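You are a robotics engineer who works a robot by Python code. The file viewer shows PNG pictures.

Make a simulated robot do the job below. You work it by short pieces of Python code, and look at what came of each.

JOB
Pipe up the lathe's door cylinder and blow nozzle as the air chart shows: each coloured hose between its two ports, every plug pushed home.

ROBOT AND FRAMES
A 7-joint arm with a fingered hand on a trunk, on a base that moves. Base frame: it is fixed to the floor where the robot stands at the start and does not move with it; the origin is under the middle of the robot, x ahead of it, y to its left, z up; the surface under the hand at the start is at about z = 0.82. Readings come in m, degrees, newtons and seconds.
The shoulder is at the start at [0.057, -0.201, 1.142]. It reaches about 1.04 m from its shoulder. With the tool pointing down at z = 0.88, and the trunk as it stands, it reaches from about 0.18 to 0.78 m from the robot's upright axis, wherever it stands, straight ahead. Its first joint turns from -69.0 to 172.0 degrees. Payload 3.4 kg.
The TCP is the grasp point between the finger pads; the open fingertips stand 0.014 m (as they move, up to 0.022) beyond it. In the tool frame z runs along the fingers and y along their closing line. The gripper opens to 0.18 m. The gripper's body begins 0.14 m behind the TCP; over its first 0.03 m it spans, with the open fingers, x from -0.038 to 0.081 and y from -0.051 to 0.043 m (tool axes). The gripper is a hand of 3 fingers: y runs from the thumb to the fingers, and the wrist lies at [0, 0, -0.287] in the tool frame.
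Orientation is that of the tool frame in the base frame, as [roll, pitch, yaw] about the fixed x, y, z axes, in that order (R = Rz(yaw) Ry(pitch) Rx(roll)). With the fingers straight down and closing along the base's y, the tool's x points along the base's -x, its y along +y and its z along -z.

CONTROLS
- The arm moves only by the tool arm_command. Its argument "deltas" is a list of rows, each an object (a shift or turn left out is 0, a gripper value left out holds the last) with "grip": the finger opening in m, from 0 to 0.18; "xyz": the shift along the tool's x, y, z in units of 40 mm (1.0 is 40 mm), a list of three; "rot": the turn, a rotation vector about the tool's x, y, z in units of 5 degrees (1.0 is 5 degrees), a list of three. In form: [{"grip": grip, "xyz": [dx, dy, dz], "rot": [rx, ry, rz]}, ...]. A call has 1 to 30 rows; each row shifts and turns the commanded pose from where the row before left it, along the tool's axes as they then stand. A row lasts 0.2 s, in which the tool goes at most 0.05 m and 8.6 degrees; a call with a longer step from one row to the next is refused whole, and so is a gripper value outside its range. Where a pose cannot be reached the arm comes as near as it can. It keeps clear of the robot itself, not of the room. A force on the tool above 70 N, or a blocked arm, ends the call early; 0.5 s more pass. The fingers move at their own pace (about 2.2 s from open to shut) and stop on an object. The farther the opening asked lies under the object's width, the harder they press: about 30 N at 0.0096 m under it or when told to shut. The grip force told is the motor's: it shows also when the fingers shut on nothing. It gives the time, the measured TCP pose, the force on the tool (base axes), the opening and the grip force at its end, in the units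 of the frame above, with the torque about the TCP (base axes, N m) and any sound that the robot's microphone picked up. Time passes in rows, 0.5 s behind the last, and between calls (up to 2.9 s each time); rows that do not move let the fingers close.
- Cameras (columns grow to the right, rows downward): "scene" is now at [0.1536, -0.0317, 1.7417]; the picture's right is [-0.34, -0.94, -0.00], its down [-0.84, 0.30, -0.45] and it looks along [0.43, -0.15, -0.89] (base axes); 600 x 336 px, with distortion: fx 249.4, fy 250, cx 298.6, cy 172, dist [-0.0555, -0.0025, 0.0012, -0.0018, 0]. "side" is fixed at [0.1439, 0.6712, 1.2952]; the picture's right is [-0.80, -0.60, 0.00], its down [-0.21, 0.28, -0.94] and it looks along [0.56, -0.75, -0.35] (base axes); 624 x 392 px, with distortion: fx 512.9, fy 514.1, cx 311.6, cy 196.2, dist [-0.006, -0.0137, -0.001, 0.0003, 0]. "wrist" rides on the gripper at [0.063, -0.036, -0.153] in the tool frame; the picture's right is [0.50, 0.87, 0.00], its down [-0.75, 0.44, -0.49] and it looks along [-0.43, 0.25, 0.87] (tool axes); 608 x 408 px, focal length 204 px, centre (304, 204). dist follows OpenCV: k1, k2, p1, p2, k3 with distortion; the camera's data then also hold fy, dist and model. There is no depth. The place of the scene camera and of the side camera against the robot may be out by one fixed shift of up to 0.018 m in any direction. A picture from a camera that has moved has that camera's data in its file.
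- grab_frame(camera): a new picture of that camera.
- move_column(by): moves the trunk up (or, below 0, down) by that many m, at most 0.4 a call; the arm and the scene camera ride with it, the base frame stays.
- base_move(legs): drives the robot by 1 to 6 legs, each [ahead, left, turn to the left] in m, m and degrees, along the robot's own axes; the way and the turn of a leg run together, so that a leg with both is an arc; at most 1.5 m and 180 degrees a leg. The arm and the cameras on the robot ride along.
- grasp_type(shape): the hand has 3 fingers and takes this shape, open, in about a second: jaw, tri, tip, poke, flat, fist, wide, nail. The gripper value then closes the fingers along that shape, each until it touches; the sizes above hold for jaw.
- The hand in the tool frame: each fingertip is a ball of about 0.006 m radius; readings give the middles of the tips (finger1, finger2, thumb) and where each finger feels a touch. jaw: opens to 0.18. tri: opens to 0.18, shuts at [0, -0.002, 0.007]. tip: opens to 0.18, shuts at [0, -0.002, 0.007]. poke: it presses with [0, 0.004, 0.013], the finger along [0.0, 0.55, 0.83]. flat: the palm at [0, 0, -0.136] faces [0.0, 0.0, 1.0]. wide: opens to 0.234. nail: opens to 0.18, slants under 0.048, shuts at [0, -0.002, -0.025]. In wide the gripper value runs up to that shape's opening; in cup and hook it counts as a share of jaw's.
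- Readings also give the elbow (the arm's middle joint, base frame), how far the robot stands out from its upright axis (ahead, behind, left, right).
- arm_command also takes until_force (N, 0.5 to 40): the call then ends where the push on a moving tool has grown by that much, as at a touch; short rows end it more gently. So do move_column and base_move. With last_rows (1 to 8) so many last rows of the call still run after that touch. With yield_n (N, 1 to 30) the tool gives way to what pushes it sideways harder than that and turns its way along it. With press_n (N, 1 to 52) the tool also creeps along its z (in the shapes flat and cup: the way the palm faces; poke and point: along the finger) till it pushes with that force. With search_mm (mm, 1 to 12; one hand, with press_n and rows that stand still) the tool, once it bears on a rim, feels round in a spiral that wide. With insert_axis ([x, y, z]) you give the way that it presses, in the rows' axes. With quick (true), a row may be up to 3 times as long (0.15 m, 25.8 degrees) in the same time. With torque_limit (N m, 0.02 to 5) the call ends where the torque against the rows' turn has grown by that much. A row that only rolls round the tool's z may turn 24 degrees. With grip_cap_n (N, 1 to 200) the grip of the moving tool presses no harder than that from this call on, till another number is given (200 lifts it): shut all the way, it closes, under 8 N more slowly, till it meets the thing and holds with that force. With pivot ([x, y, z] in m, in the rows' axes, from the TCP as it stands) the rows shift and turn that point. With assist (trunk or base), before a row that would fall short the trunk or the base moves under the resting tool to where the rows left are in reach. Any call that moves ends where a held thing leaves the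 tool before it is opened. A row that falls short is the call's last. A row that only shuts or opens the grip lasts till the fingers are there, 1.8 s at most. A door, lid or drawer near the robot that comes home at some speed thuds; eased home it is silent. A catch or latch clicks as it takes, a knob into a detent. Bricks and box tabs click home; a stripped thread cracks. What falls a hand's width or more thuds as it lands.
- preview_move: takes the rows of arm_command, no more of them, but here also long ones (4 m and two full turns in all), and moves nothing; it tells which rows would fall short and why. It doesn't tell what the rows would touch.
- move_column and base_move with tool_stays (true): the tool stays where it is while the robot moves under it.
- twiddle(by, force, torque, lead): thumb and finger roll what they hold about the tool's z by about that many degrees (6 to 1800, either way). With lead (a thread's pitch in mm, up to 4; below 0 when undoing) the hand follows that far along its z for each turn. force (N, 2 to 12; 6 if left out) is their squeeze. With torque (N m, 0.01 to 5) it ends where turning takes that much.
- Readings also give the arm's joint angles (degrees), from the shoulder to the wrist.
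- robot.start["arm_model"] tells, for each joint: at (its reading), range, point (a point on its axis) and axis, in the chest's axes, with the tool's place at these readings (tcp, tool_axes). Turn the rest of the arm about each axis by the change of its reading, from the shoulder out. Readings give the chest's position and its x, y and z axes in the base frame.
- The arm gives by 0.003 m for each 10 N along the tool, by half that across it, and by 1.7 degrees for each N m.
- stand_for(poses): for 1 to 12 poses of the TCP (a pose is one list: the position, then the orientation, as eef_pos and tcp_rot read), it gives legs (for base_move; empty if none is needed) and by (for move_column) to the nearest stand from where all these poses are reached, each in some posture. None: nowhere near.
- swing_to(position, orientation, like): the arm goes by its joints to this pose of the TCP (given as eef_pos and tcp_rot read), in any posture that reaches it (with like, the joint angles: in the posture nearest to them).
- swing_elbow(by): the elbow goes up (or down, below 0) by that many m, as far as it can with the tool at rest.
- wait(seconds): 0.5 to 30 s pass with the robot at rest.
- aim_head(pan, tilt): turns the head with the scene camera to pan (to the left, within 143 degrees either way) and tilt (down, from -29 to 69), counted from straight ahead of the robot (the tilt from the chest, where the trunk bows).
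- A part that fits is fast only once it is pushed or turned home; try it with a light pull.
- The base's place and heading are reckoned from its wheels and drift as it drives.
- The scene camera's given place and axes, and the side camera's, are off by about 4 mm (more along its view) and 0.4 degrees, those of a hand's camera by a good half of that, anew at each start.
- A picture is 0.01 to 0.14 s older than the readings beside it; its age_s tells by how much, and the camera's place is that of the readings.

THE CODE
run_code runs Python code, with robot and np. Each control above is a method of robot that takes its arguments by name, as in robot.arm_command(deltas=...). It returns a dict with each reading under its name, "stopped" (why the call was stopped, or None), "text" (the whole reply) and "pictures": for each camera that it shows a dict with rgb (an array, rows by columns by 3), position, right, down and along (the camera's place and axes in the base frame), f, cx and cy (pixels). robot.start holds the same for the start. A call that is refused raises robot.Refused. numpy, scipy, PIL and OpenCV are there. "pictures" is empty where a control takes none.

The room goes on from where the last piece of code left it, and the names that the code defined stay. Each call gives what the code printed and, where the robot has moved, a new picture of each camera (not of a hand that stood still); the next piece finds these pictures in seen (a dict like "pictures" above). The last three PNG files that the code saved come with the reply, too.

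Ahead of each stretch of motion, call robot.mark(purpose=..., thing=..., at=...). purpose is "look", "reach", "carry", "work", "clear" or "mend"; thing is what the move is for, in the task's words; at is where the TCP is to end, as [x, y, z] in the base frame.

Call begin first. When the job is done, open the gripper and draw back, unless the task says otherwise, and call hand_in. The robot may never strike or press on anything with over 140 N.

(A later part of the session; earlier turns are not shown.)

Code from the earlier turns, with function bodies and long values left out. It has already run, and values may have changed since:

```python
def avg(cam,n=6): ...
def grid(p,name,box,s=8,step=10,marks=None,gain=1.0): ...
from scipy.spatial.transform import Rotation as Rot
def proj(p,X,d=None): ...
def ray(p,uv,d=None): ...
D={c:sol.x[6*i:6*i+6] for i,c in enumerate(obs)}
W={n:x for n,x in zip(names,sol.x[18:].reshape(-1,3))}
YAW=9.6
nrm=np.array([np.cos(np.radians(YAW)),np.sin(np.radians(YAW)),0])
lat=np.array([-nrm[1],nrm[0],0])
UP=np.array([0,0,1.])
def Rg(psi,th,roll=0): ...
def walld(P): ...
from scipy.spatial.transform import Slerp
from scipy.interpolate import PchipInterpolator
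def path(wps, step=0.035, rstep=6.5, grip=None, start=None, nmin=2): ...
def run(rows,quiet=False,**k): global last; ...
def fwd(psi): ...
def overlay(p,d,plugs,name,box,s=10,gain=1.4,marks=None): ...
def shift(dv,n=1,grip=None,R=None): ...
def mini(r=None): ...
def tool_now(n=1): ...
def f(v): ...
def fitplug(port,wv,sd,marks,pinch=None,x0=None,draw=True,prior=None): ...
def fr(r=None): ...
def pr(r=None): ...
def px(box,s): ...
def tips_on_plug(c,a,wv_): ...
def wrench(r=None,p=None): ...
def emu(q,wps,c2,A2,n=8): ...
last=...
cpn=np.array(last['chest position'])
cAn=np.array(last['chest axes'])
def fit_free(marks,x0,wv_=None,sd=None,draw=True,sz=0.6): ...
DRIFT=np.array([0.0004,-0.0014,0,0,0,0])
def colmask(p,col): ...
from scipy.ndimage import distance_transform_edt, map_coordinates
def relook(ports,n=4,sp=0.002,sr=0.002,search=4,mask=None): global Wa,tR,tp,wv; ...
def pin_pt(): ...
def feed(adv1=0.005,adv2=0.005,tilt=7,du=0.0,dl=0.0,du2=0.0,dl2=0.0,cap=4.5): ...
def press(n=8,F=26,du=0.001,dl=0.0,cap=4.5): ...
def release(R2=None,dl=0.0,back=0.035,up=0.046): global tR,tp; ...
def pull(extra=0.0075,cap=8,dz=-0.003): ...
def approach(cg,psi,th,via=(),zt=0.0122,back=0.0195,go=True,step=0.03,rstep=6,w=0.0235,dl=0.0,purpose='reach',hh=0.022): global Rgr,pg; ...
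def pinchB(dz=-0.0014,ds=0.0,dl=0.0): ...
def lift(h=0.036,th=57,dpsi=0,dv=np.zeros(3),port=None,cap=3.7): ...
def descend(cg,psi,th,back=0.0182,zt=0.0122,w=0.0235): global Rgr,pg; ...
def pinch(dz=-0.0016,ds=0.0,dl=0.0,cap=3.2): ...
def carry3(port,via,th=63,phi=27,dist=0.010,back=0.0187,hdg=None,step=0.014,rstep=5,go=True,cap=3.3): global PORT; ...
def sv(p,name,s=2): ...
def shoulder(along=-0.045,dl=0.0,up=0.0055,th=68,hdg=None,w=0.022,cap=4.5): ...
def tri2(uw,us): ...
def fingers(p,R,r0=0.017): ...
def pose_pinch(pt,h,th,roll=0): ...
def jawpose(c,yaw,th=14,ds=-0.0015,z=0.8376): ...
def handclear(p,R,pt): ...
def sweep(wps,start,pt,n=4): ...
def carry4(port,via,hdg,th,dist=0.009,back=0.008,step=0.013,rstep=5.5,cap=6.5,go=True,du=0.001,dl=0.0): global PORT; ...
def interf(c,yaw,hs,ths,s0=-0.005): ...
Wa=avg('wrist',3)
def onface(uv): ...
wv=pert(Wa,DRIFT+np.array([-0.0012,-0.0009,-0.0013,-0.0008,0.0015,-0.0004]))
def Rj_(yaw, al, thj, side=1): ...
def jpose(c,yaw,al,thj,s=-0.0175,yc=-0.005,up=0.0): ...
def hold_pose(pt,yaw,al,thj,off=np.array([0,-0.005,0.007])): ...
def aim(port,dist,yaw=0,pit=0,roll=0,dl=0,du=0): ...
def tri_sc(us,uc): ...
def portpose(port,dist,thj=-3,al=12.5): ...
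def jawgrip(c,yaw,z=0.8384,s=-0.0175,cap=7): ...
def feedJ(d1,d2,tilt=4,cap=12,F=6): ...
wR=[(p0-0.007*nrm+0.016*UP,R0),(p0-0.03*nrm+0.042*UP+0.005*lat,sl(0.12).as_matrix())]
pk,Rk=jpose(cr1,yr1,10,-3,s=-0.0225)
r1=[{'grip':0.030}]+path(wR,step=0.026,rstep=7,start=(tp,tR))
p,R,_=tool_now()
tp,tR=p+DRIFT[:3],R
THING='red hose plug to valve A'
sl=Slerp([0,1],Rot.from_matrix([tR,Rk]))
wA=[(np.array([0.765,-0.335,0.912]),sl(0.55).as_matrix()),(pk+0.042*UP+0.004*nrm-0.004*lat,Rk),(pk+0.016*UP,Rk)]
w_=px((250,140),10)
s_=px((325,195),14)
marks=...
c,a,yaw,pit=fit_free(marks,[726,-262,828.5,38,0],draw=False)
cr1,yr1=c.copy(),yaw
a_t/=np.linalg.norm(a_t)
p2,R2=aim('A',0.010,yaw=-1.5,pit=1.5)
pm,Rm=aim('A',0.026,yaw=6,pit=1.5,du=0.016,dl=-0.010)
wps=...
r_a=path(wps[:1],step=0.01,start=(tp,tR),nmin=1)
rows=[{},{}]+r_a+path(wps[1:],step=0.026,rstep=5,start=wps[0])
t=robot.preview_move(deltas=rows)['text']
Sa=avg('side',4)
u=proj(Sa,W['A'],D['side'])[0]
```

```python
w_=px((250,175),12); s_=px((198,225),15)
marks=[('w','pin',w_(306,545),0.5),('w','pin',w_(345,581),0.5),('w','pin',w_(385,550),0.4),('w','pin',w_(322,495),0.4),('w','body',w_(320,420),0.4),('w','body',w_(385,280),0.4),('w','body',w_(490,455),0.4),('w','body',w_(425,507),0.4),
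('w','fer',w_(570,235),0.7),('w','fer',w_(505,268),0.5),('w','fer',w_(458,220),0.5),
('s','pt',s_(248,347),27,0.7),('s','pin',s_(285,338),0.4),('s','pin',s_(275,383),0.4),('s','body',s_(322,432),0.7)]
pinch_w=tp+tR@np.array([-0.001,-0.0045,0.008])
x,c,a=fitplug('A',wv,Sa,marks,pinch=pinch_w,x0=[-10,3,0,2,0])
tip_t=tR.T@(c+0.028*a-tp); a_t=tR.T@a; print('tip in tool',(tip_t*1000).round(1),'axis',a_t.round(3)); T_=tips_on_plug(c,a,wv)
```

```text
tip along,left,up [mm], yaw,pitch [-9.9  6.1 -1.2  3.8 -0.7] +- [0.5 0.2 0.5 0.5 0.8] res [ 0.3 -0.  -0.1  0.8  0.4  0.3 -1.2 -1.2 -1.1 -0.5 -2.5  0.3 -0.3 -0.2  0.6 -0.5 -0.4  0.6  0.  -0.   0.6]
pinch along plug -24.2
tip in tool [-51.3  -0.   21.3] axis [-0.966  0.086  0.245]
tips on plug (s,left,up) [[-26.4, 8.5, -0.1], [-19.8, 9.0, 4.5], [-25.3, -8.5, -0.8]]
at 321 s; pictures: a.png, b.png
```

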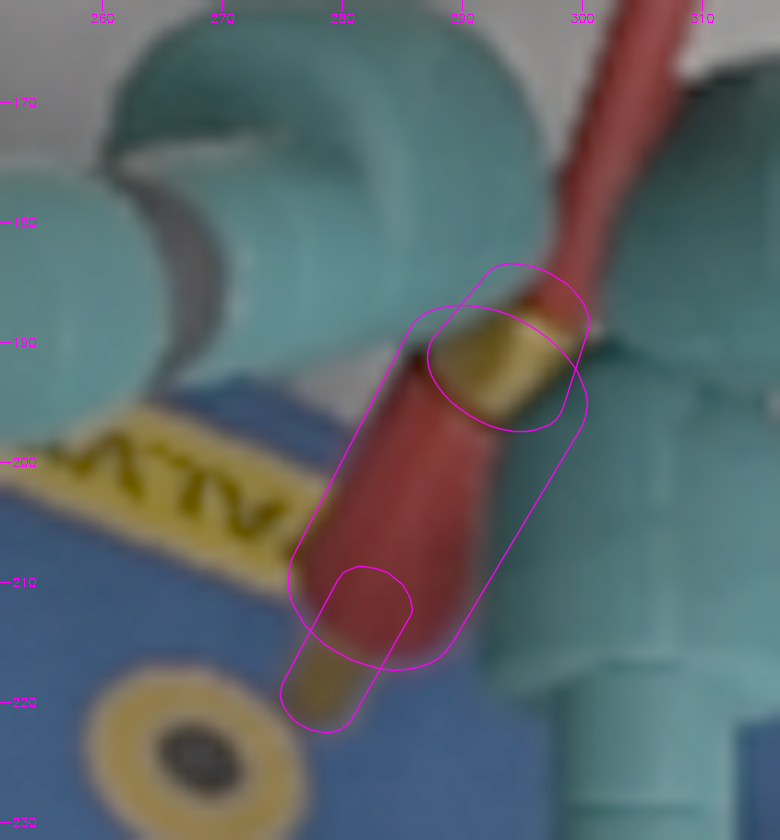

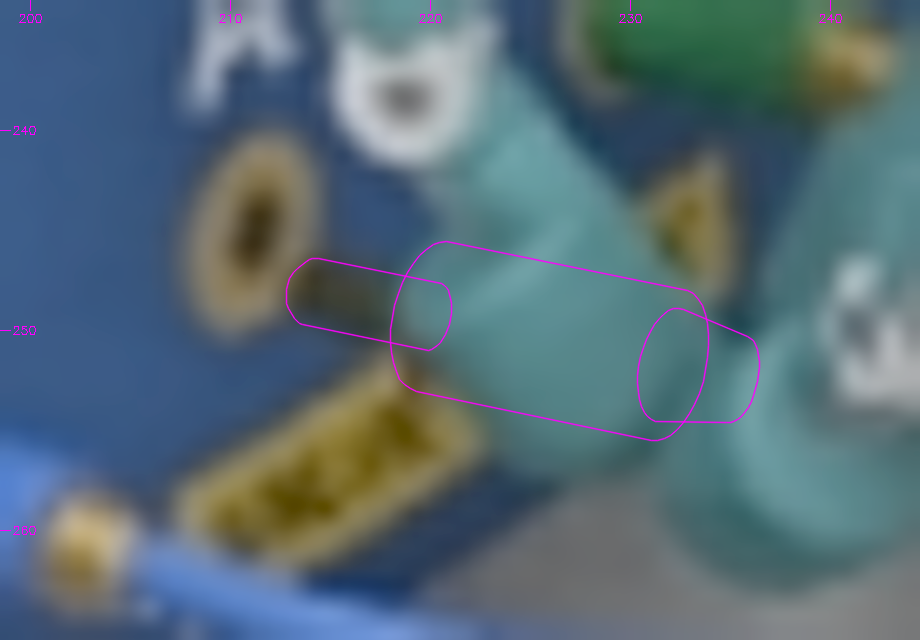

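```python
p2,R2=aim('A',0.0035,yaw=0.3,pit=0.5)
rows=path([(p2,R2)],step=0.005,rstep=3,start=(tp,tR))
run(rows,quiet=True,grip_cap_n=10); mini(); print(last['joint angles'])
relook(['A'],n=3); print(tp,p2)
Sa=avg('side',4)
tipw=tp+tR@tip_t; pl=[(tipw-0.028*(tR@a_t),tR@a_t)]
overlay(wv,D['wrist'],pl,'b.png',(258,185,308,240),s=15,gain=1.7,marks=proj(wv,[W['A']-k*0.004*nrm for k in range(7)],D['wrist']))
overlay(Sa,D['side'],pl,'a.png',(202,232,236,258),s=24,gain=1.4,marks=proj(Sa,[W['A']-k*0.004*nrm for k in range(4)],D['side']))
d=tipw-W['A']; print((np.array([d@nrm,d@lat,d[2]])*1000).round(1))
```

```text
322.3 w 0.0058 F 4.6 ft [-0.6, -0.6, -0.8] tips [[3.0, 2.5, 7.6], [-5.1, 4.5, 4.8], [0.0, -13.5, 7.5]] touch None None
[101.5, 36.0, -64.5, 83.0, -105.7, 101.1, 137.8]
A [ 0.8 -0.1] 9.7; pert [ 0.0002 -0.0006 -0.     -0.0003 -0.0001 -0.0004] res [-0.1 -0. ]
[0.7654 0.0646 0.8783] [0.7669 0.065  0.8777]
[-5.1 -0.3  0.1]
at 322 s; pictures: scene, wrist, side, b.png, a.png
```

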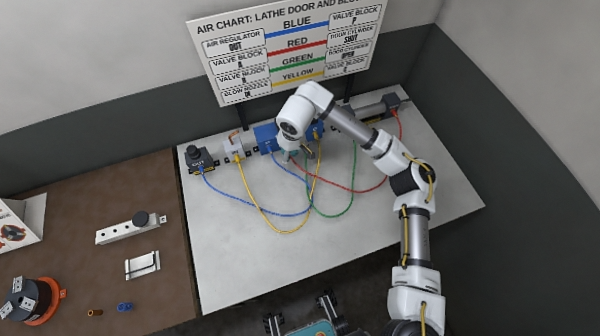

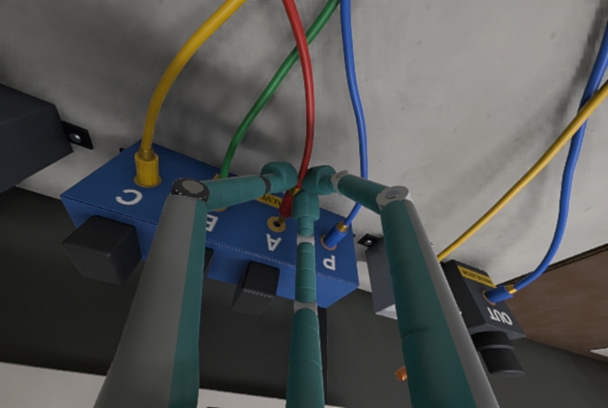

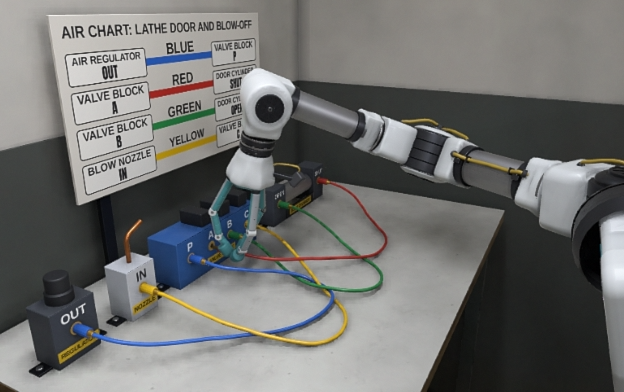

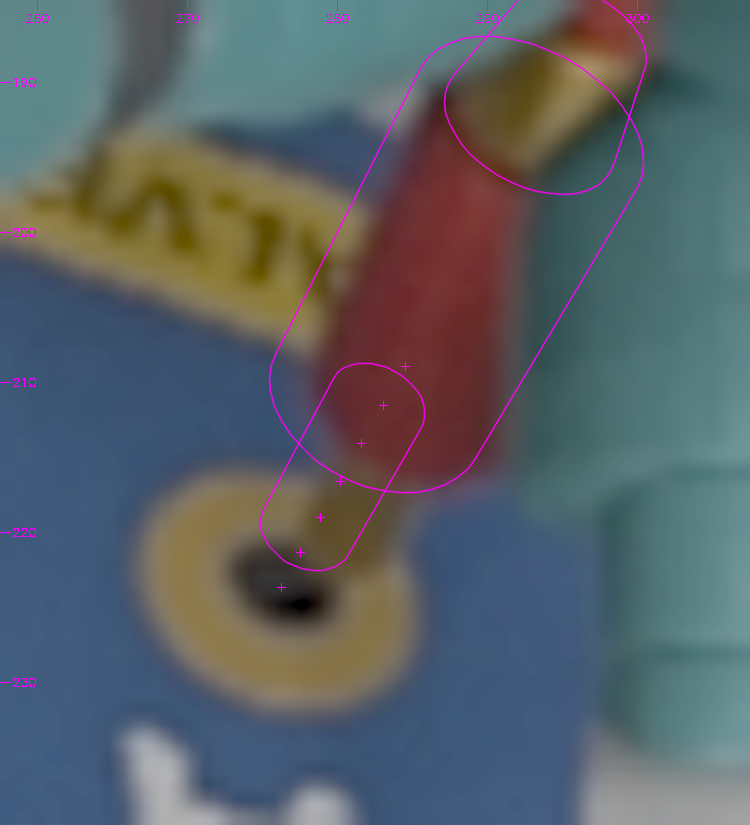

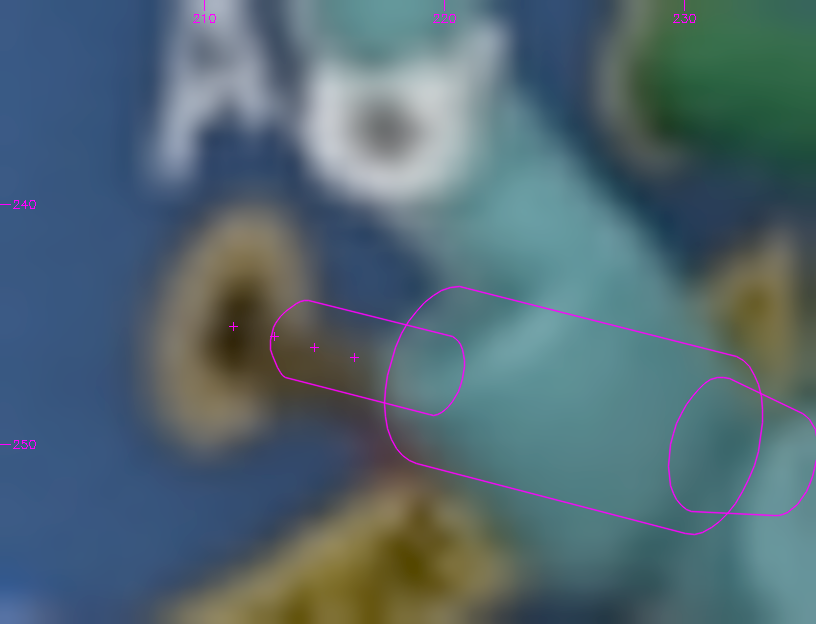

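```python
w_=px((258,185),15); s_=px((202,232),24)
marks=[('w','pin',w_(300,530),0.5),('w','pin',w_(345,578),0.5),('w','pin',w_(395,545),0.4),('w','pin',w_(322,480),0.5),('w','body',w_(310,375),0.4),('w','body',w_(375,215),0.4),('w','body',w_(505,450),0.5),('w','body',w_(440,495),0.4),
('w','fer',w_(520,178),0.5),('w','fer',w_(460,120),0.5),
('s','pt',s_(272,360),27,0.7),('s','pin',s_(340,333),0.4),('s','pin',s_(320,415),0.4),('s','body',s_(385,478),0.6)]
pinch_w=tp+tR@np.array([-0.001,-0.0045,0.008])
x,c,a=fitplug('A',wv,Sa,marks,pinch=pinch_w,x0=[-5,2,-1,3,0])
tip_t=tR.T@(c+0.028*a-tp); a_t=tR.T@a; print('tip in tool',(tip_t*1000).round(1),'axis',a_t.round(3)); T_=tips_on_plug(c,a,wv)
```

```text
tip along,left,up [mm], yaw,pitch [-5.1  2.5 -0.7  2.8 -0.7] +- [0.5 0.3 0.5 0.7 0.8] res [ 0.2 -0.   0.2  0.4 -0.5 -0.  -0.8 -0.6 -1.2  0.5 -0.8  0.1  0.2  0.1 -0.   0.3  0.6  0.1 -0.6  0.8]
pinch along plug -24.4
tip in tool [-50.9   2.8  22.1] axis [-0.957  0.131  0.258]
tips on plug (s,left,up) [[-27.4, 7.0, 0.4], [-20.1, 7.8, 5.2], [-26.6, -9.3, 0.4]]
at 322 s; pictures: a.png, b.png
```

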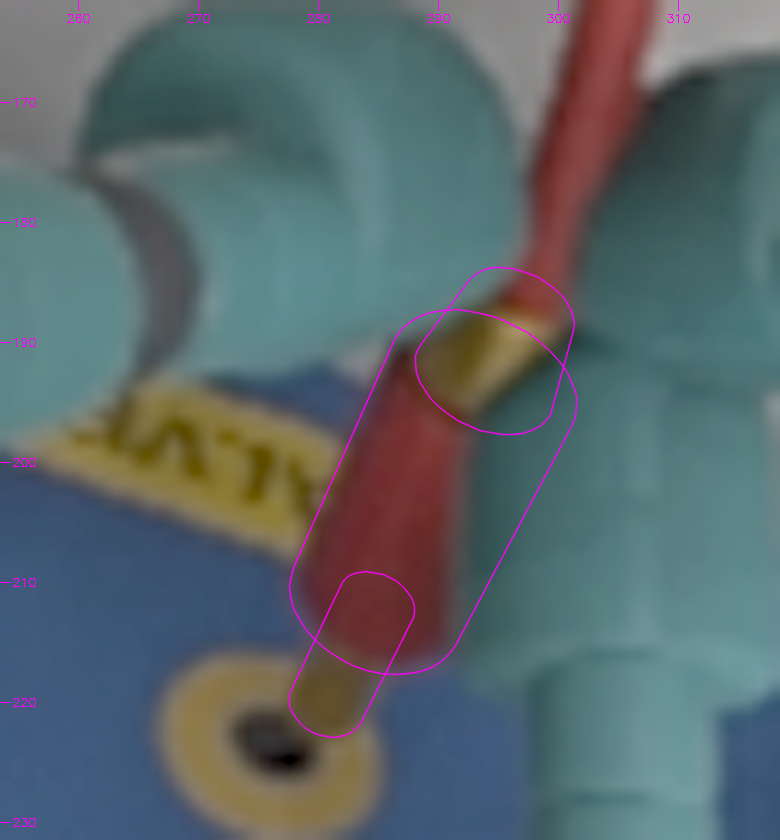

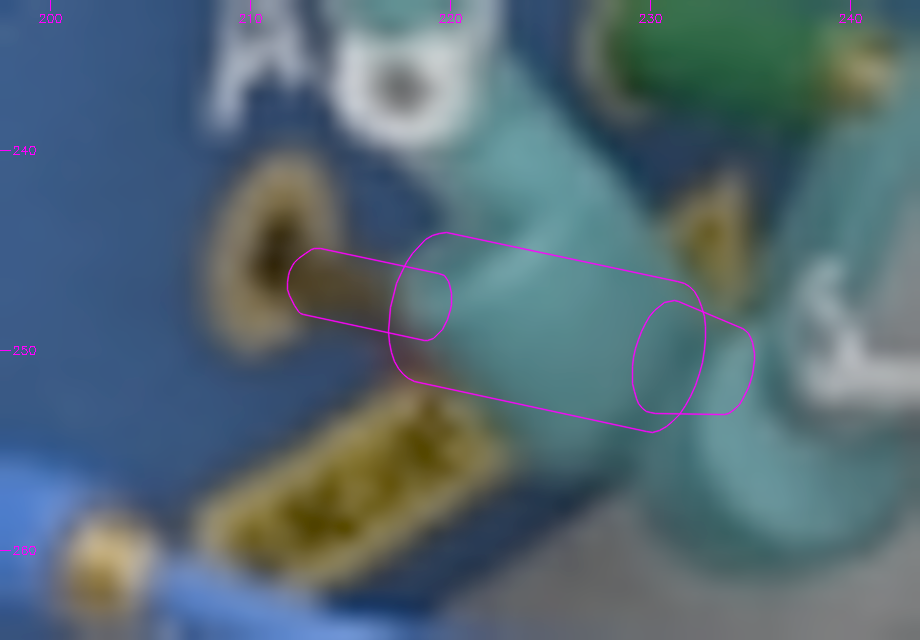

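```python
robot.mark(purpose='work',thing='push home: '+THING,at=[float(v) for v in tp+0.02*nrm])
rows=shift(0.002*nrm-0.0030*lat+0.001*UP,1)+shift(0.0035*nrm-0.0003*lat,1)+shift(0.012*nrm+0.0022*lat-0.0005*UP,5)+[{}]
run(rows,quiet=True,grip_cap_n=5.5,until_force=8); mini(); print(fr(),pr(),wrench())
relook([],n=3); grid(Wa,'b.png',(258,170,323,240),s=12,step=5,gain=1.7); print(tp)
Sa=avg('side',4); grid(Sa,'a.png',(198,225,258,270),s=15,step=4,gain=1.4)
```

```text
324.2 w 0.0006 F 5.0 ft [-0.5, -0.4, -0.1] tips [[4.2, 0.2, 8.0], [-2.7, 1.3, 6.9], [0.1, -7.7, 6.3]] touch None stopped in row 8: the held thing left the tool; the commanded pose is now the measured one
[-0.6 -0.3 -0.1] [-45.4   5.4   8.1] (array([-0.6, -0.3, -0.1]), array([ 18., -32.,  -3.]))
[0.7793 0.0659 0.8793]
at 325 s; pictures: scene, wrist, side, b.png, a.png
```

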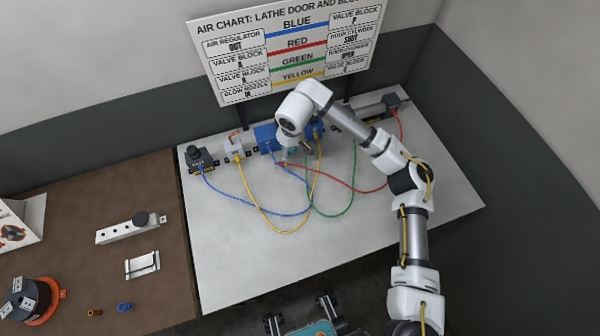

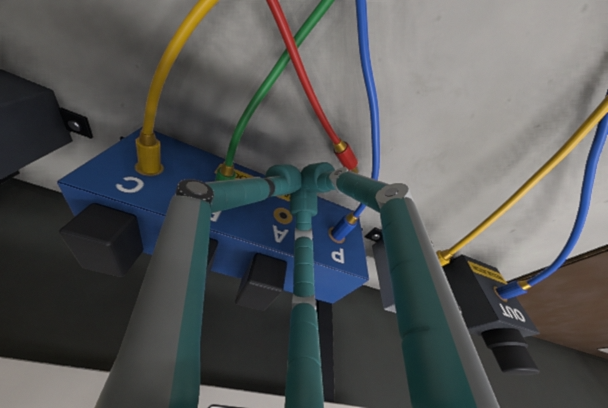

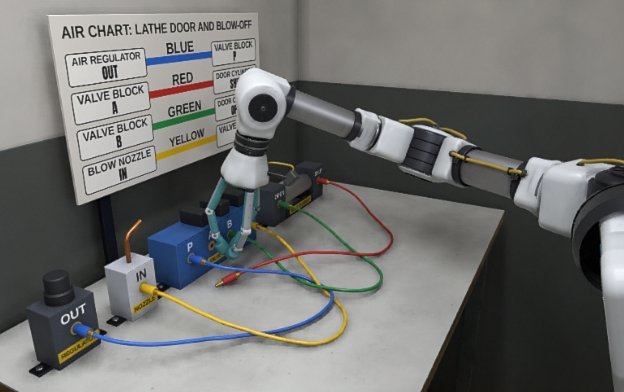

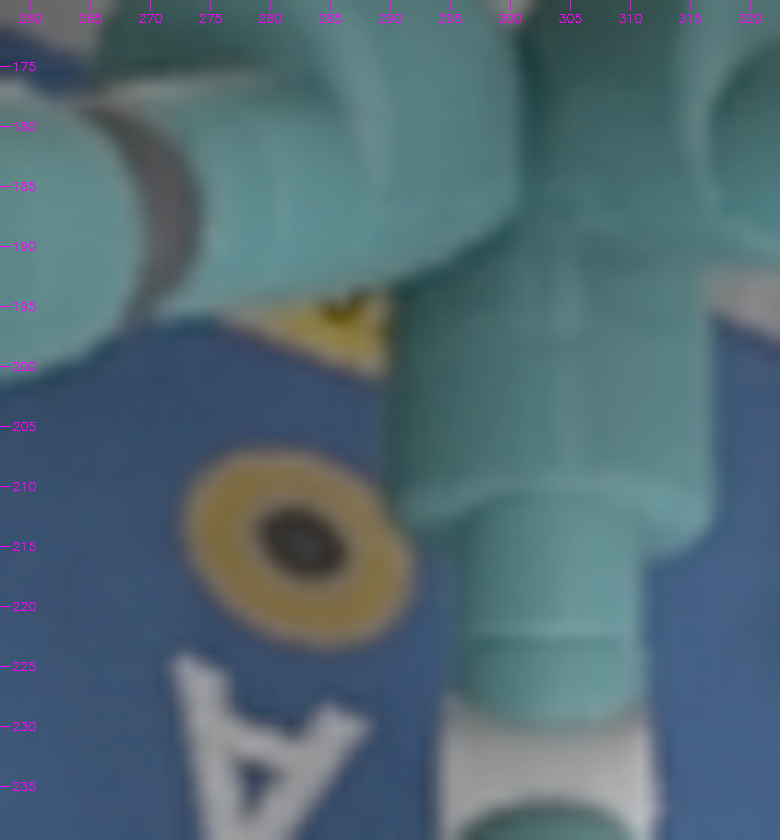

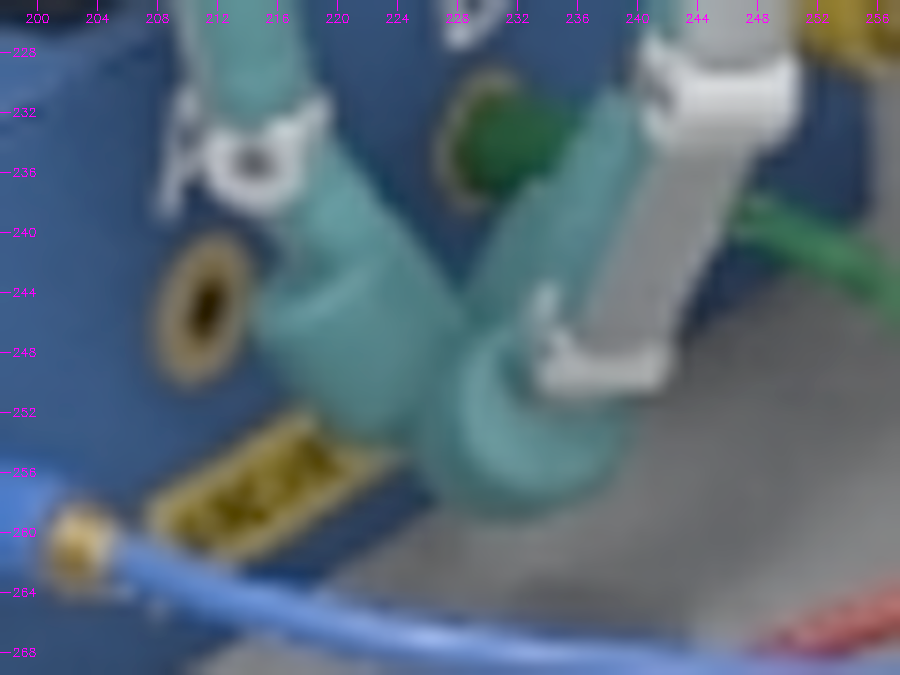

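```python
relook(['A'],n=4); Sa=avg('side',5); Ca=avg('scene',5)
grid(Wa,'a.png',(305,115,395,195),s=10,step=5,gain=1.3)
grid(Sa,'b.png',(180,240,320,310),s=8,step=10,gain=1.2)
grid(Ca,'c.png',(250,130,350,220),s=10,step=10,gain=1.2)
```

```text
A [0.8 0.2] 3.8; pert [ 0.0001 -0.0006 -0.0001 -0.0004  0.     -0.0004] res [-0.1 -0.1]
at 326 s; pictures: a.png, b.png, c.png
```

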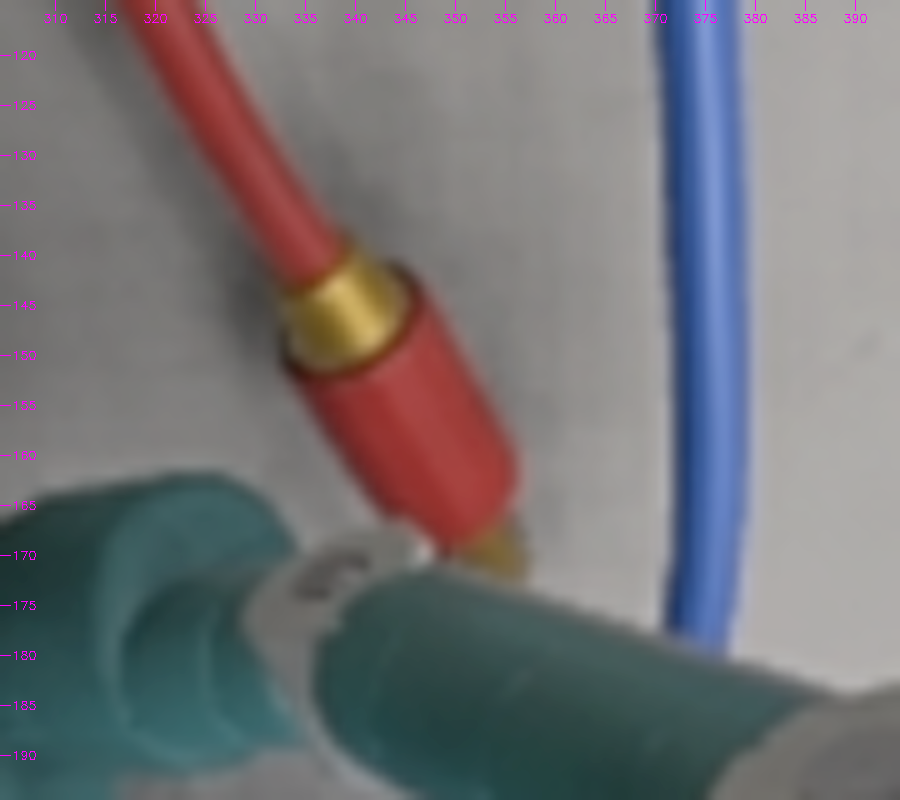

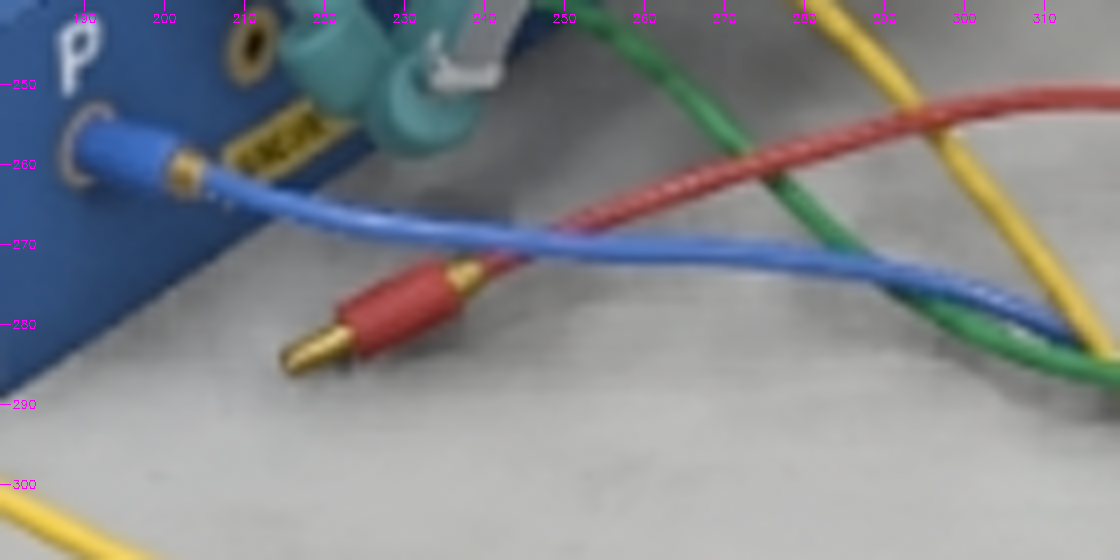

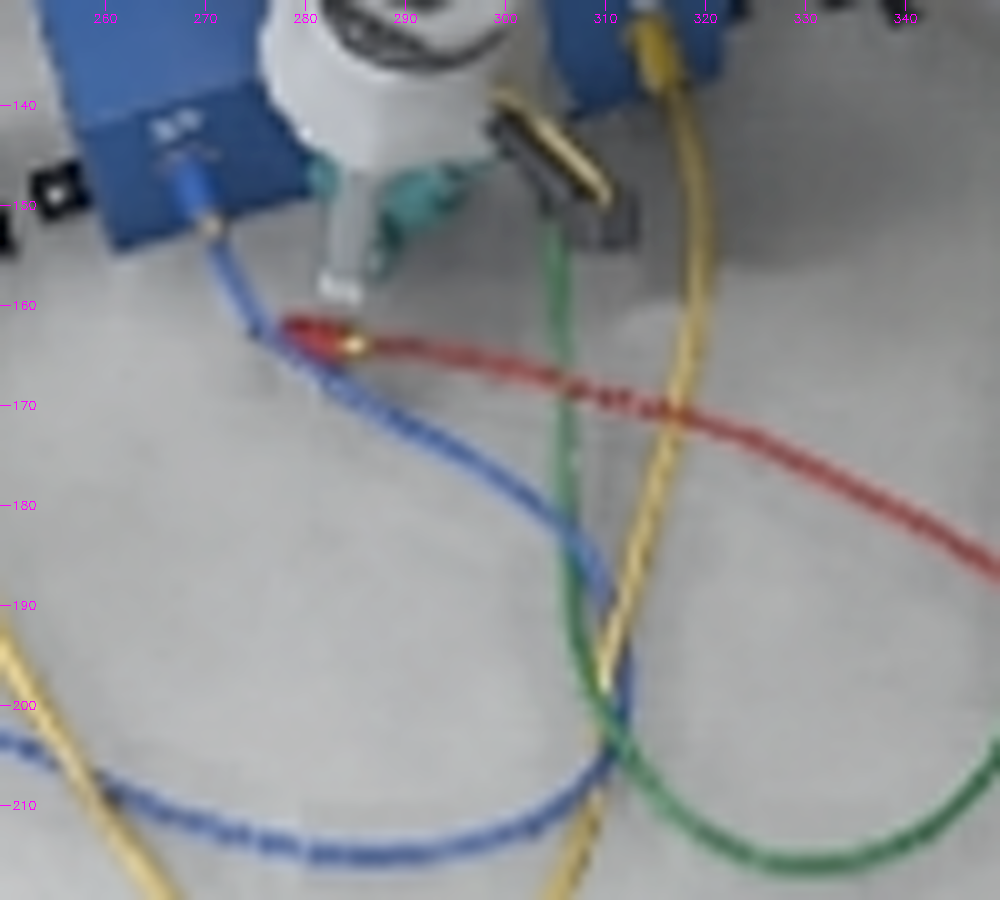

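```python
w_=px((305,115),10); s_=px((180,240),8)
marks=[('w','body',w_(290,378)),('w','body',w_(365,490)),('w','body',w_(430,290)),('w','body',w_(510,430)),('w','body',w_(485,530)),('w','fer',w_(345,370)),('w','fer',w_(285,320)),('w','fer',w_(385,265)),('w','pin',w_(525,555)),('w','pt',w_(318,270),-20),
('s','pt',s_(286,363),28),('s','body',s_(345,300)),('s','body',s_(425,261)),('s','body',s_(372,354)),('s','body',s_(455,315)),('s','pt',s_(464,275),-16.5)]
c,a,yaw,pit=fit_free(marks,[735,80,832,65,-10])
cr1,ar1,yr1,pr1=c.copy(),a.copy(),yaw,pit
def trace(col,pts_s,zr=(0.822,0.90)):
    DTw=distance_transform_edt(~colmask(wv,col))-distance_transform_edt(colmask(wv,col)); out=[]
    for uv in pts_s:
        c_,v=ray(Sa,uv,D['side']); zs=np.arange(*zr,0.0003); P=c_+v*((zs-c_[2])/v[2])[:,None]
        q=proj(wv,P,D['wrist']); e=map_coordinates(DTw,q[:,::-1].T,order=1,mode='constant',cval=50); i=np.argmin(e); out.append(P[i]); print(col,P[i].round(4),round(e[i],1))
    return np.array(out)
BH=trace('b',[s_(*u) for u in [(240,193),(320,218),(400,231),(480,240),(560,247),(640,251),(720,255),(800,262)]],zr=(0.84,0.88))
RH=trace('r',[s_(*u) for u in [(500,259),(620,208),(700,181),(780,157),(860,135)]])
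GH=trace('g',[s_(*u) for u in [(600,18),(660,66),(720,122),(800,208)]])
```

```text
centre,yaw,pitch [755.2  92.  832.1  65.3 -14. ] res [-0.4 -2.3 -0.2 -0.6  0.1  0.8 -1.4  0.2  0.2  0.4 -0.9  0.3 -0.   1.3 -0.7 -0.   0.2 -0.7 -0.5  1.1  0.2]
b [0.7729 0.1232 0.8685] -2.8
b [0.7532 0.1177 0.8664] 12.0
b [0.7394 0.1068 0.8631] -3.5
b [0.7269 0.0945 0.8598] -4.0
b [0.7149 0.0815 0.8565] -4.0
b [0.7034 0.0678 0.8535] -4.3
b [0.6931 0.0523 0.8493] -4.9
b [0.6813 0.0382 0.8454] -5.0
r [0.7454 0.0703 0.8385] -3.5
r [0.7327 0.0429 0.8445] -3.8
r [0.7227 0.0258 0.8478] -3.9
r [0.712  0.0092 0.8508] -4.3
r [ 0.7017 -0.0082  0.8529] -4.9
g [0.7757 0.0025 0.8661] -4.8
g [0.7561 0.0024 0.8589] -4.2
g [0.7346 0.005  0.8514] -4.9
g [0.7061 0.0091 0.8391] -4.6
at 326 s; pictures: a.png, b.png
```

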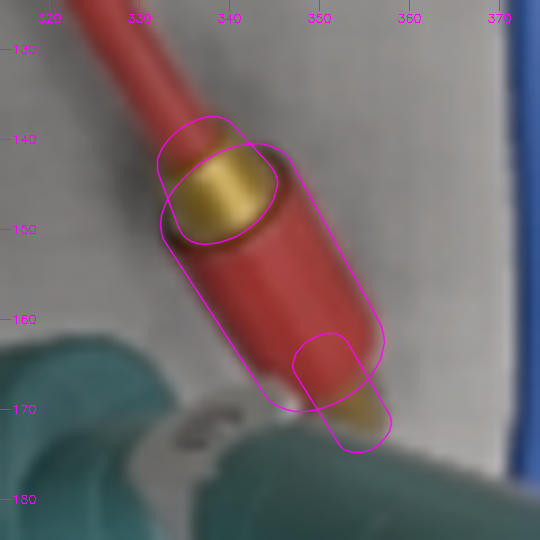

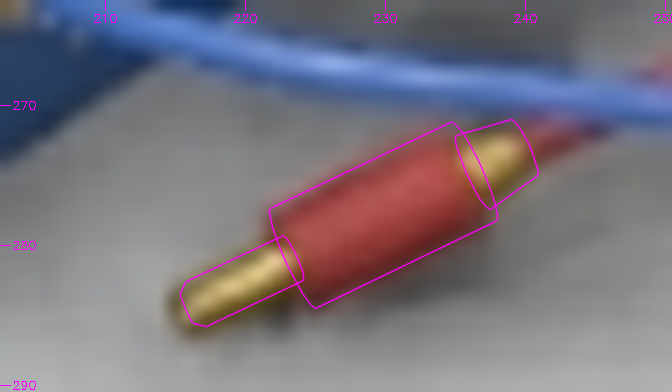

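```python
def dense(P):
    t=np.r_[0,np.cumsum(np.linalg.norm(np.diff(P,axis=0),axis=1))]; s=np.arange(0,t[-1],0.002); return PchipInterpolator(t,P)(s),s
BB=dense(np.vstack([W['P']-0.033*nrm,BH[[0,2,3,4,5,6,7]],[0.66,0.018,0.838]])); GG=dense(np.vstack([W['B']-0.033*nrm,GH,[0.67,0.014,0.832]]))
ur1=np.cross(ar1,np.cross(UP,ar1)); ur1/=np.linalg.norm(ur1); print(ur1.round(2))
for h in (65,58,52):
  for th in (54,50):
    R=Rg(h,th); p=cr1-0.018*ar1-0.002*ur1-R@np.array([0,0.004,0.007]); o=''
    for nm,F in zip(('right','left','thumb'),fingers(p,R,0.016)):
        for hn,(Y,ss) in (('blue',BB),('green',GG)):
            dh=np.linalg.norm(F[:,None,:2]-Y[None,:,:2],axis=2); m=dh<0.011
            if m.any():
                dz=np.where(m,Y[None,:,2]-F[:,None,2]+np.sqrt(np.clip(0.011**2-dh**2,0,1)),-1); i,j=np.unravel_index(dz.argmax(),dz.shape)
                o+=' %s/%s %d@%d (link pt %d);'%(nm,hn,dz.max()*1000,ss[j]*1000,i)
    print(h,th,p.round(4),o)
psi=58.; Rgr=Rg(psi,54); pg=cr1-0.018*ar1-0.002*ur1-Rgr@np.array([0,0.004,0.007])
sl=Slerp([0,1],Rot.from_matrix([tR,Rgr]))
wps=[(tp-0.022*nrm+0.012*UP,sl(0.08).as_matrix()),(np.array([0.742,0.060,0.898]),sl(0.45).as_matrix()),(pg+0.05*UP-0.004*fwd(psi),sl(0.9).as_matrix()),(pg+0.036*UP-0.003*fwd(psi),Rgr)]
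o=emu(np.array(last['joint angles']),wps+[(pg,Rgr),(W['A']-0.06*nrm+0.006*UP,Rg(YAW-3,68))],cpn,cAn,n=4)
for k in o[1::2]: print(k[0].round(),np.round(k[1],4),k[2][3].round(2),round(walld(k[2][3]),3))
rows=path(wps,step=0.016,rstep=8,start=(tp,tR)); print(len(rows),robot.preview_move(deltas=rows)['text'])
```

```text
[0.1  0.22 0.97]
65 54 [0.7463 0.0727 0.8419]  right/green 23@36 (link pt 47); left/blue 27@96 (link pt 21); left/green -26@136 (link pt 65); thumb/green -85@86 (link pt 78);
65 50 [0.7466 0.0732 0.8421]  right/green 19@36 (link pt 47); left/blue 25@92 (link pt 18); left/green -34@136 (link pt 66); thumb/green -92@86 (link pt 81);
58 54 [0.746  0.0729 0.8419]  right/green 20@46 (link pt 46); left/blue 30@88 (link pt 17); left/green -38@138 (link pt 70); thumb/green -90@96 (link pt 79);
58 50 [0.7463 0.0734 0.8421]  right/green 16@44 (link pt 46); left/blue 28@86 (link pt 15); left/green -45@138 (link pt 71); thumb/green -98@96 (link pt 82);
52 54 [0.7457 0.0731 0.8419]  right/green 18@54 (link pt 45); left/blue 31@82 (link pt 14); thumb/green -94@106 (link pt 81);
52 50 [0.746  0.0735 0.8421]  right/green 14@52 (link pt 45); left/blue 30@80 (link pt 12); thumb/green -102@106 (link pt 83);
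[ 102.   37.  -65.   85. -107.  100.  133.] 0.0 [ 0.53 -0.25  1.04] 0.336
[ 102.   39.  -65.   89. -107.   99.  130.] 0.0 [ 0.52 -0.26  1.04] 0.325
[ 101.   45.  -66.  101. -111.   92.  112.] 0.0001 [ 0.5  -0.3   1.04] 0.292
[  99.   53.  -66.  111. -113.   81.   91.] 0.0001 [ 0.47 -0.34  1.03] 0.255
[  95.   61.  -67.  114. -110.   62.   57.] 0.0002 [ 0.43 -0.38  1.02] 0.221
[ 89.  66. -66. 108. -94.  47.   9.] 0.0003 [ 0.41 -0.4   1.  ] 0.205
[ 86.  66. -66. 107. -89.  46.  -4.] 0.0001 [ 0.4 -0.4  1. ] 0.204
[ 84.  66. -65. 104. -84.  45. -16.] 0.0001 [ 0.4  -0.4   0.99] 0.204
[ 83.  66. -66. 104. -84.  43. -17.] 0.0 [ 0.4  -0.4   0.98] 0.205
[ 81.  65. -66. 104. -85.  41. -18.] 0.0 [ 0.4  -0.4   0.98] 0.206
[  76.   63.  -56.  122. -134.   53.   40.] 0.0004 [ 0.41 -0.39  0.96] 0.213
[  75.   48.  -56.  130. -164.   87.   67.] 0.0002 [ 0.46 -0.32  0.92] 0.275
19 every row is in reach
fingertips at the last pose, as now bent (base frame): [[0.752, 0.076, 0.872], [0.745, 0.078, 0.872], [0.75, 0.081, 0.88]]
at 326 s; pictures: scene, wrist, side
```

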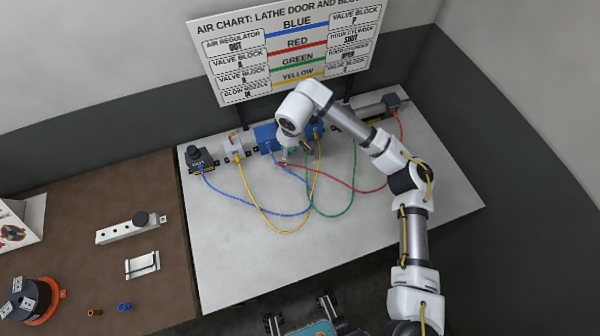

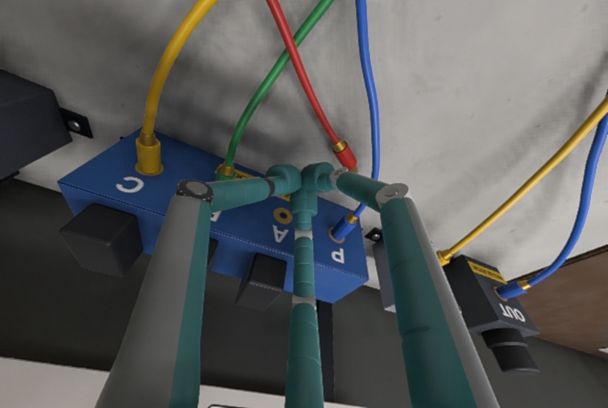

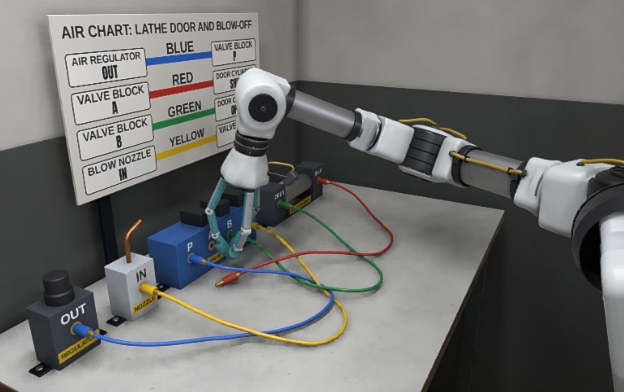

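```python
from PIL import Image
for cam in ['wrist','side','scene']:
    p=robot.grab_frame(camera=cam)['pictures'][cam]
    Image.fromarray(np.asarray(p['rgb']).astype(np.uint8)).resize((p['rgb'].shape[1]*2,p['rgb'].shape[0]*2),Image.LANCZOS).save(cam+'.png')
```

```text
at 326 s; pictures: wrist.png, side.png, scene.png
```

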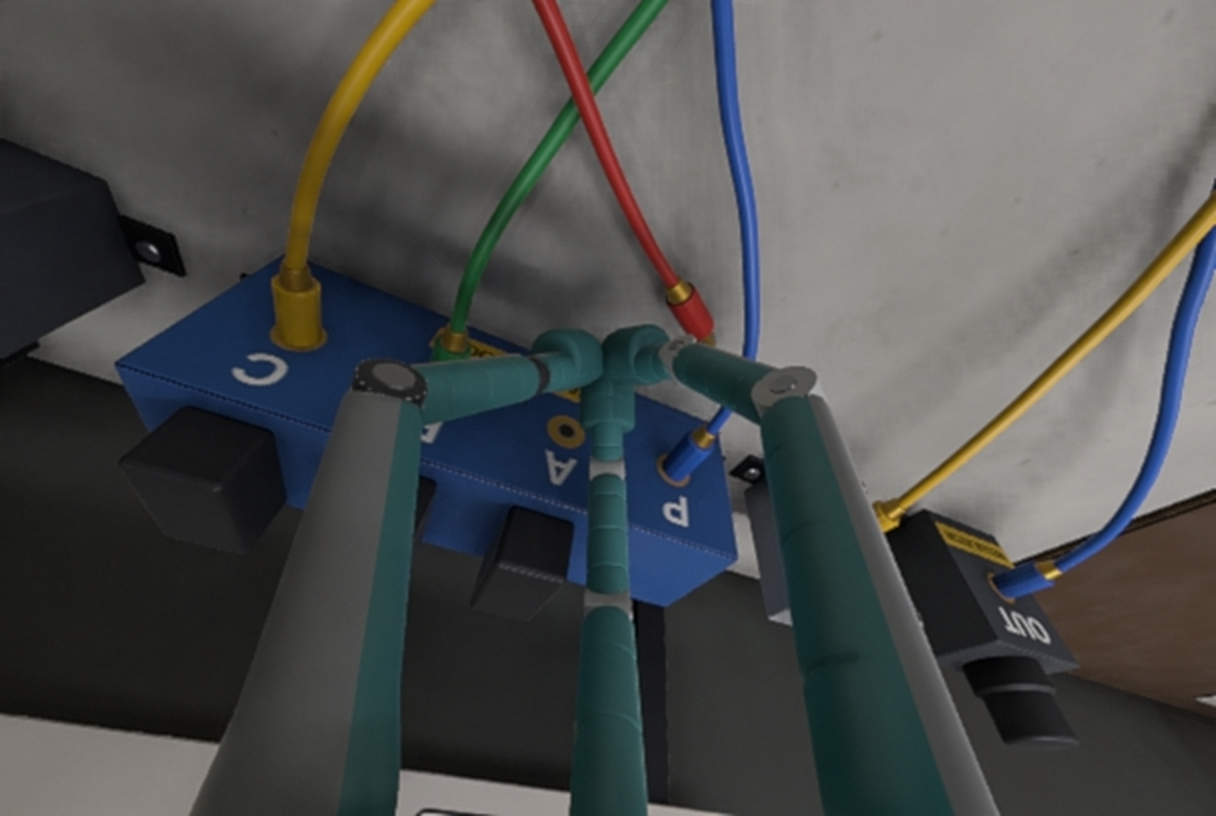

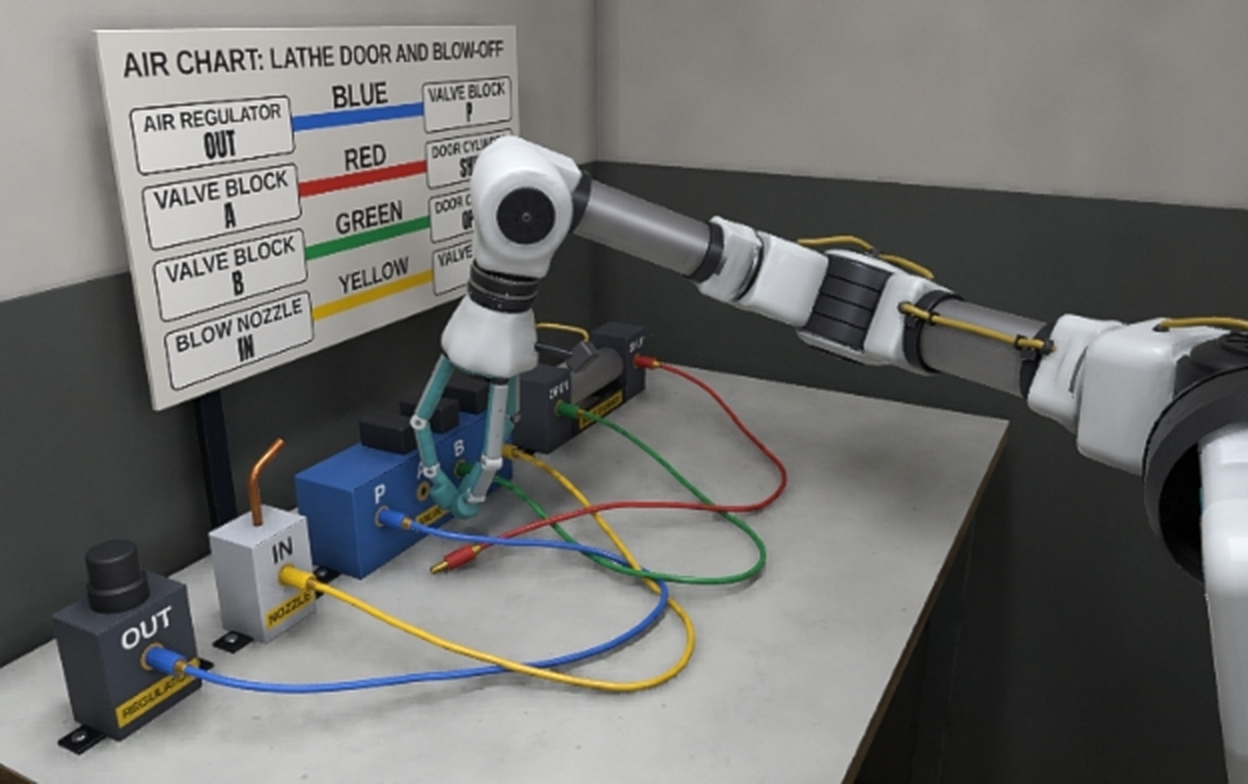

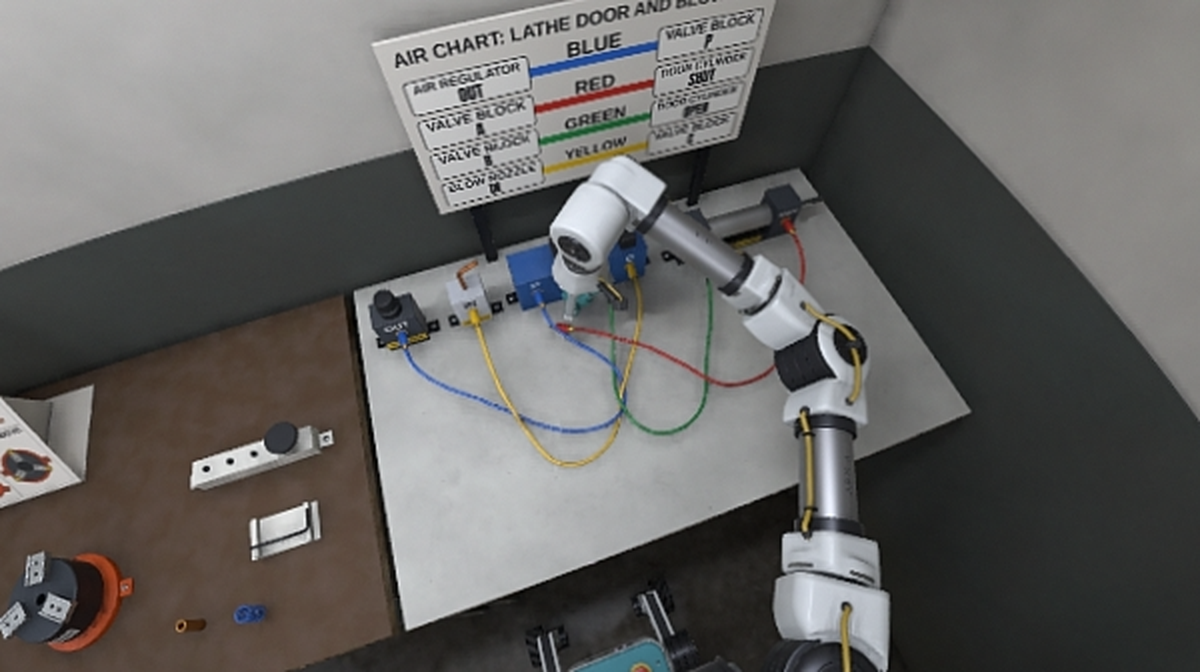

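```python
print(last['text'])
print(len(rows),[ (w[0].round(3)) for w in wps], pg, psi)
for j in robot.start['arm_model']['joints'] if 'joints' in robot.start['arm_model'] else []: print(j)
RA=Rg(YAW-3,66); pA=W['A']-0.045*nrm-RA@np.array([0,0.004,0.007]); pH=W['A']-0.031*nrm+0.0055*UP
full=list(wps)+[(pg,Rgr),(pg+0.012*UP-0.01*fwd(58),Rgr),(np.array([0.748,0.055,0.868]),Rg(35,60)),(pA,RA),(pH,Rg(YAW-3,68))]
rr=path(full,step=0.06,rstep=12,start=(tp,tR)); print(len(rr)); print(robot.preview_move(deltas=rr)['text'])
o=emu(np.array(last['joint angles']),full,cpn,cAn,n=4)
for k in o[3::4]: print(k[0].round(),np.round(k[1],4),k[2][3].round(3))
```

```text
clock: 324.2
eef_pos: [0.7794, 0.0685, 0.8781]
tcp_rot: [177.0, 14.5, -176.0]
ft_force: [-0.5, -0.4, -0.1]
torque: [0.02, -0.02, -0.02]
width: 0.0006
finger_force: 5.0
shape: jaw
fingertips: [[0.0042, 0.0002, 0.008], [-0.0027, 0.0013, 0.0069], [0.0001, -0.0077, 0.0063]]
joint angles: [101.8, 35.0, -64.7, 80.3, -106.5, 100.4, 136.1]
elbow: [0.5311, -0.2375, 1.0376]
joints allow a turn about the tool's z of: [40.0, -300.0]
trunk travel left (down, up): [-0.155, 0.387]
robot x, y, heading: [0.0359, 0.081, 10.1]
stands out: [0.768, 0.271, 0.268, 0.487]
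chest position: [0.1211, 0.0897, 1.0496]
chest axes: [[0.9484, 0.1696, -0.2678], [-0.1749, 0.9846, 0.004], [0.2643, 0.0431, 0.9635]]
head pan, tilt: [-19.9, 62.7]
stopped in row 8: the held thing left the tool; the commanded pose is now the measured one
19 [array([0.758, 0.061, 0.891]), array([0.742, 0.06 , 0.898]), array([0.744, 0.07 , 0.892]), array([0.744, 0.07 , 0.878])] [0.746  0.0729 0.8419] 58.0
19
every row is in reach
fingertips at the last pose, as now bent (base frame): [[0.803, 0.065, 0.872], [0.801, 0.071, 0.871], [0.804, 0.069, 0.88]]
[ 102.   39.  -65.   89. -107.   99.  130.] 0.0 [ 0.521 -0.262  1.039]
[  99.   53.  -66.  111. -113.   81.   91.] 0.0001 [ 0.472 -0.341  1.03 ]
[ 89.  66. -66. 108. -94.  47.   9.] 0.0003 [ 0.407 -0.403  1.003]
[ 84.  66. -65. 104. -84.  45. -16.] 0.0001 [ 0.404 -0.404  0.99 ]
[ 81.  65. -66. 104. -85.  41. -18.] 0.0 [ 0.402 -0.403  0.978]
[ 81.  67. -66. 105. -84.  42. -18.] 0.0 [ 0.395 -0.409  0.984]
[  81.   67.  -61.  121. -126.   47.   36.] 0.0002 [ 0.393 -0.411  0.985]
[  80.   48.  -59.  127. -160.   86.   67.] 0.0001 [ 0.47  -0.321  0.939]
[  79.   48.  -60.  124. -163.   83.   67.] 0.0 [ 0.471 -0.318  0.935]
at 326 s; pictures: scene, wrist, side
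```

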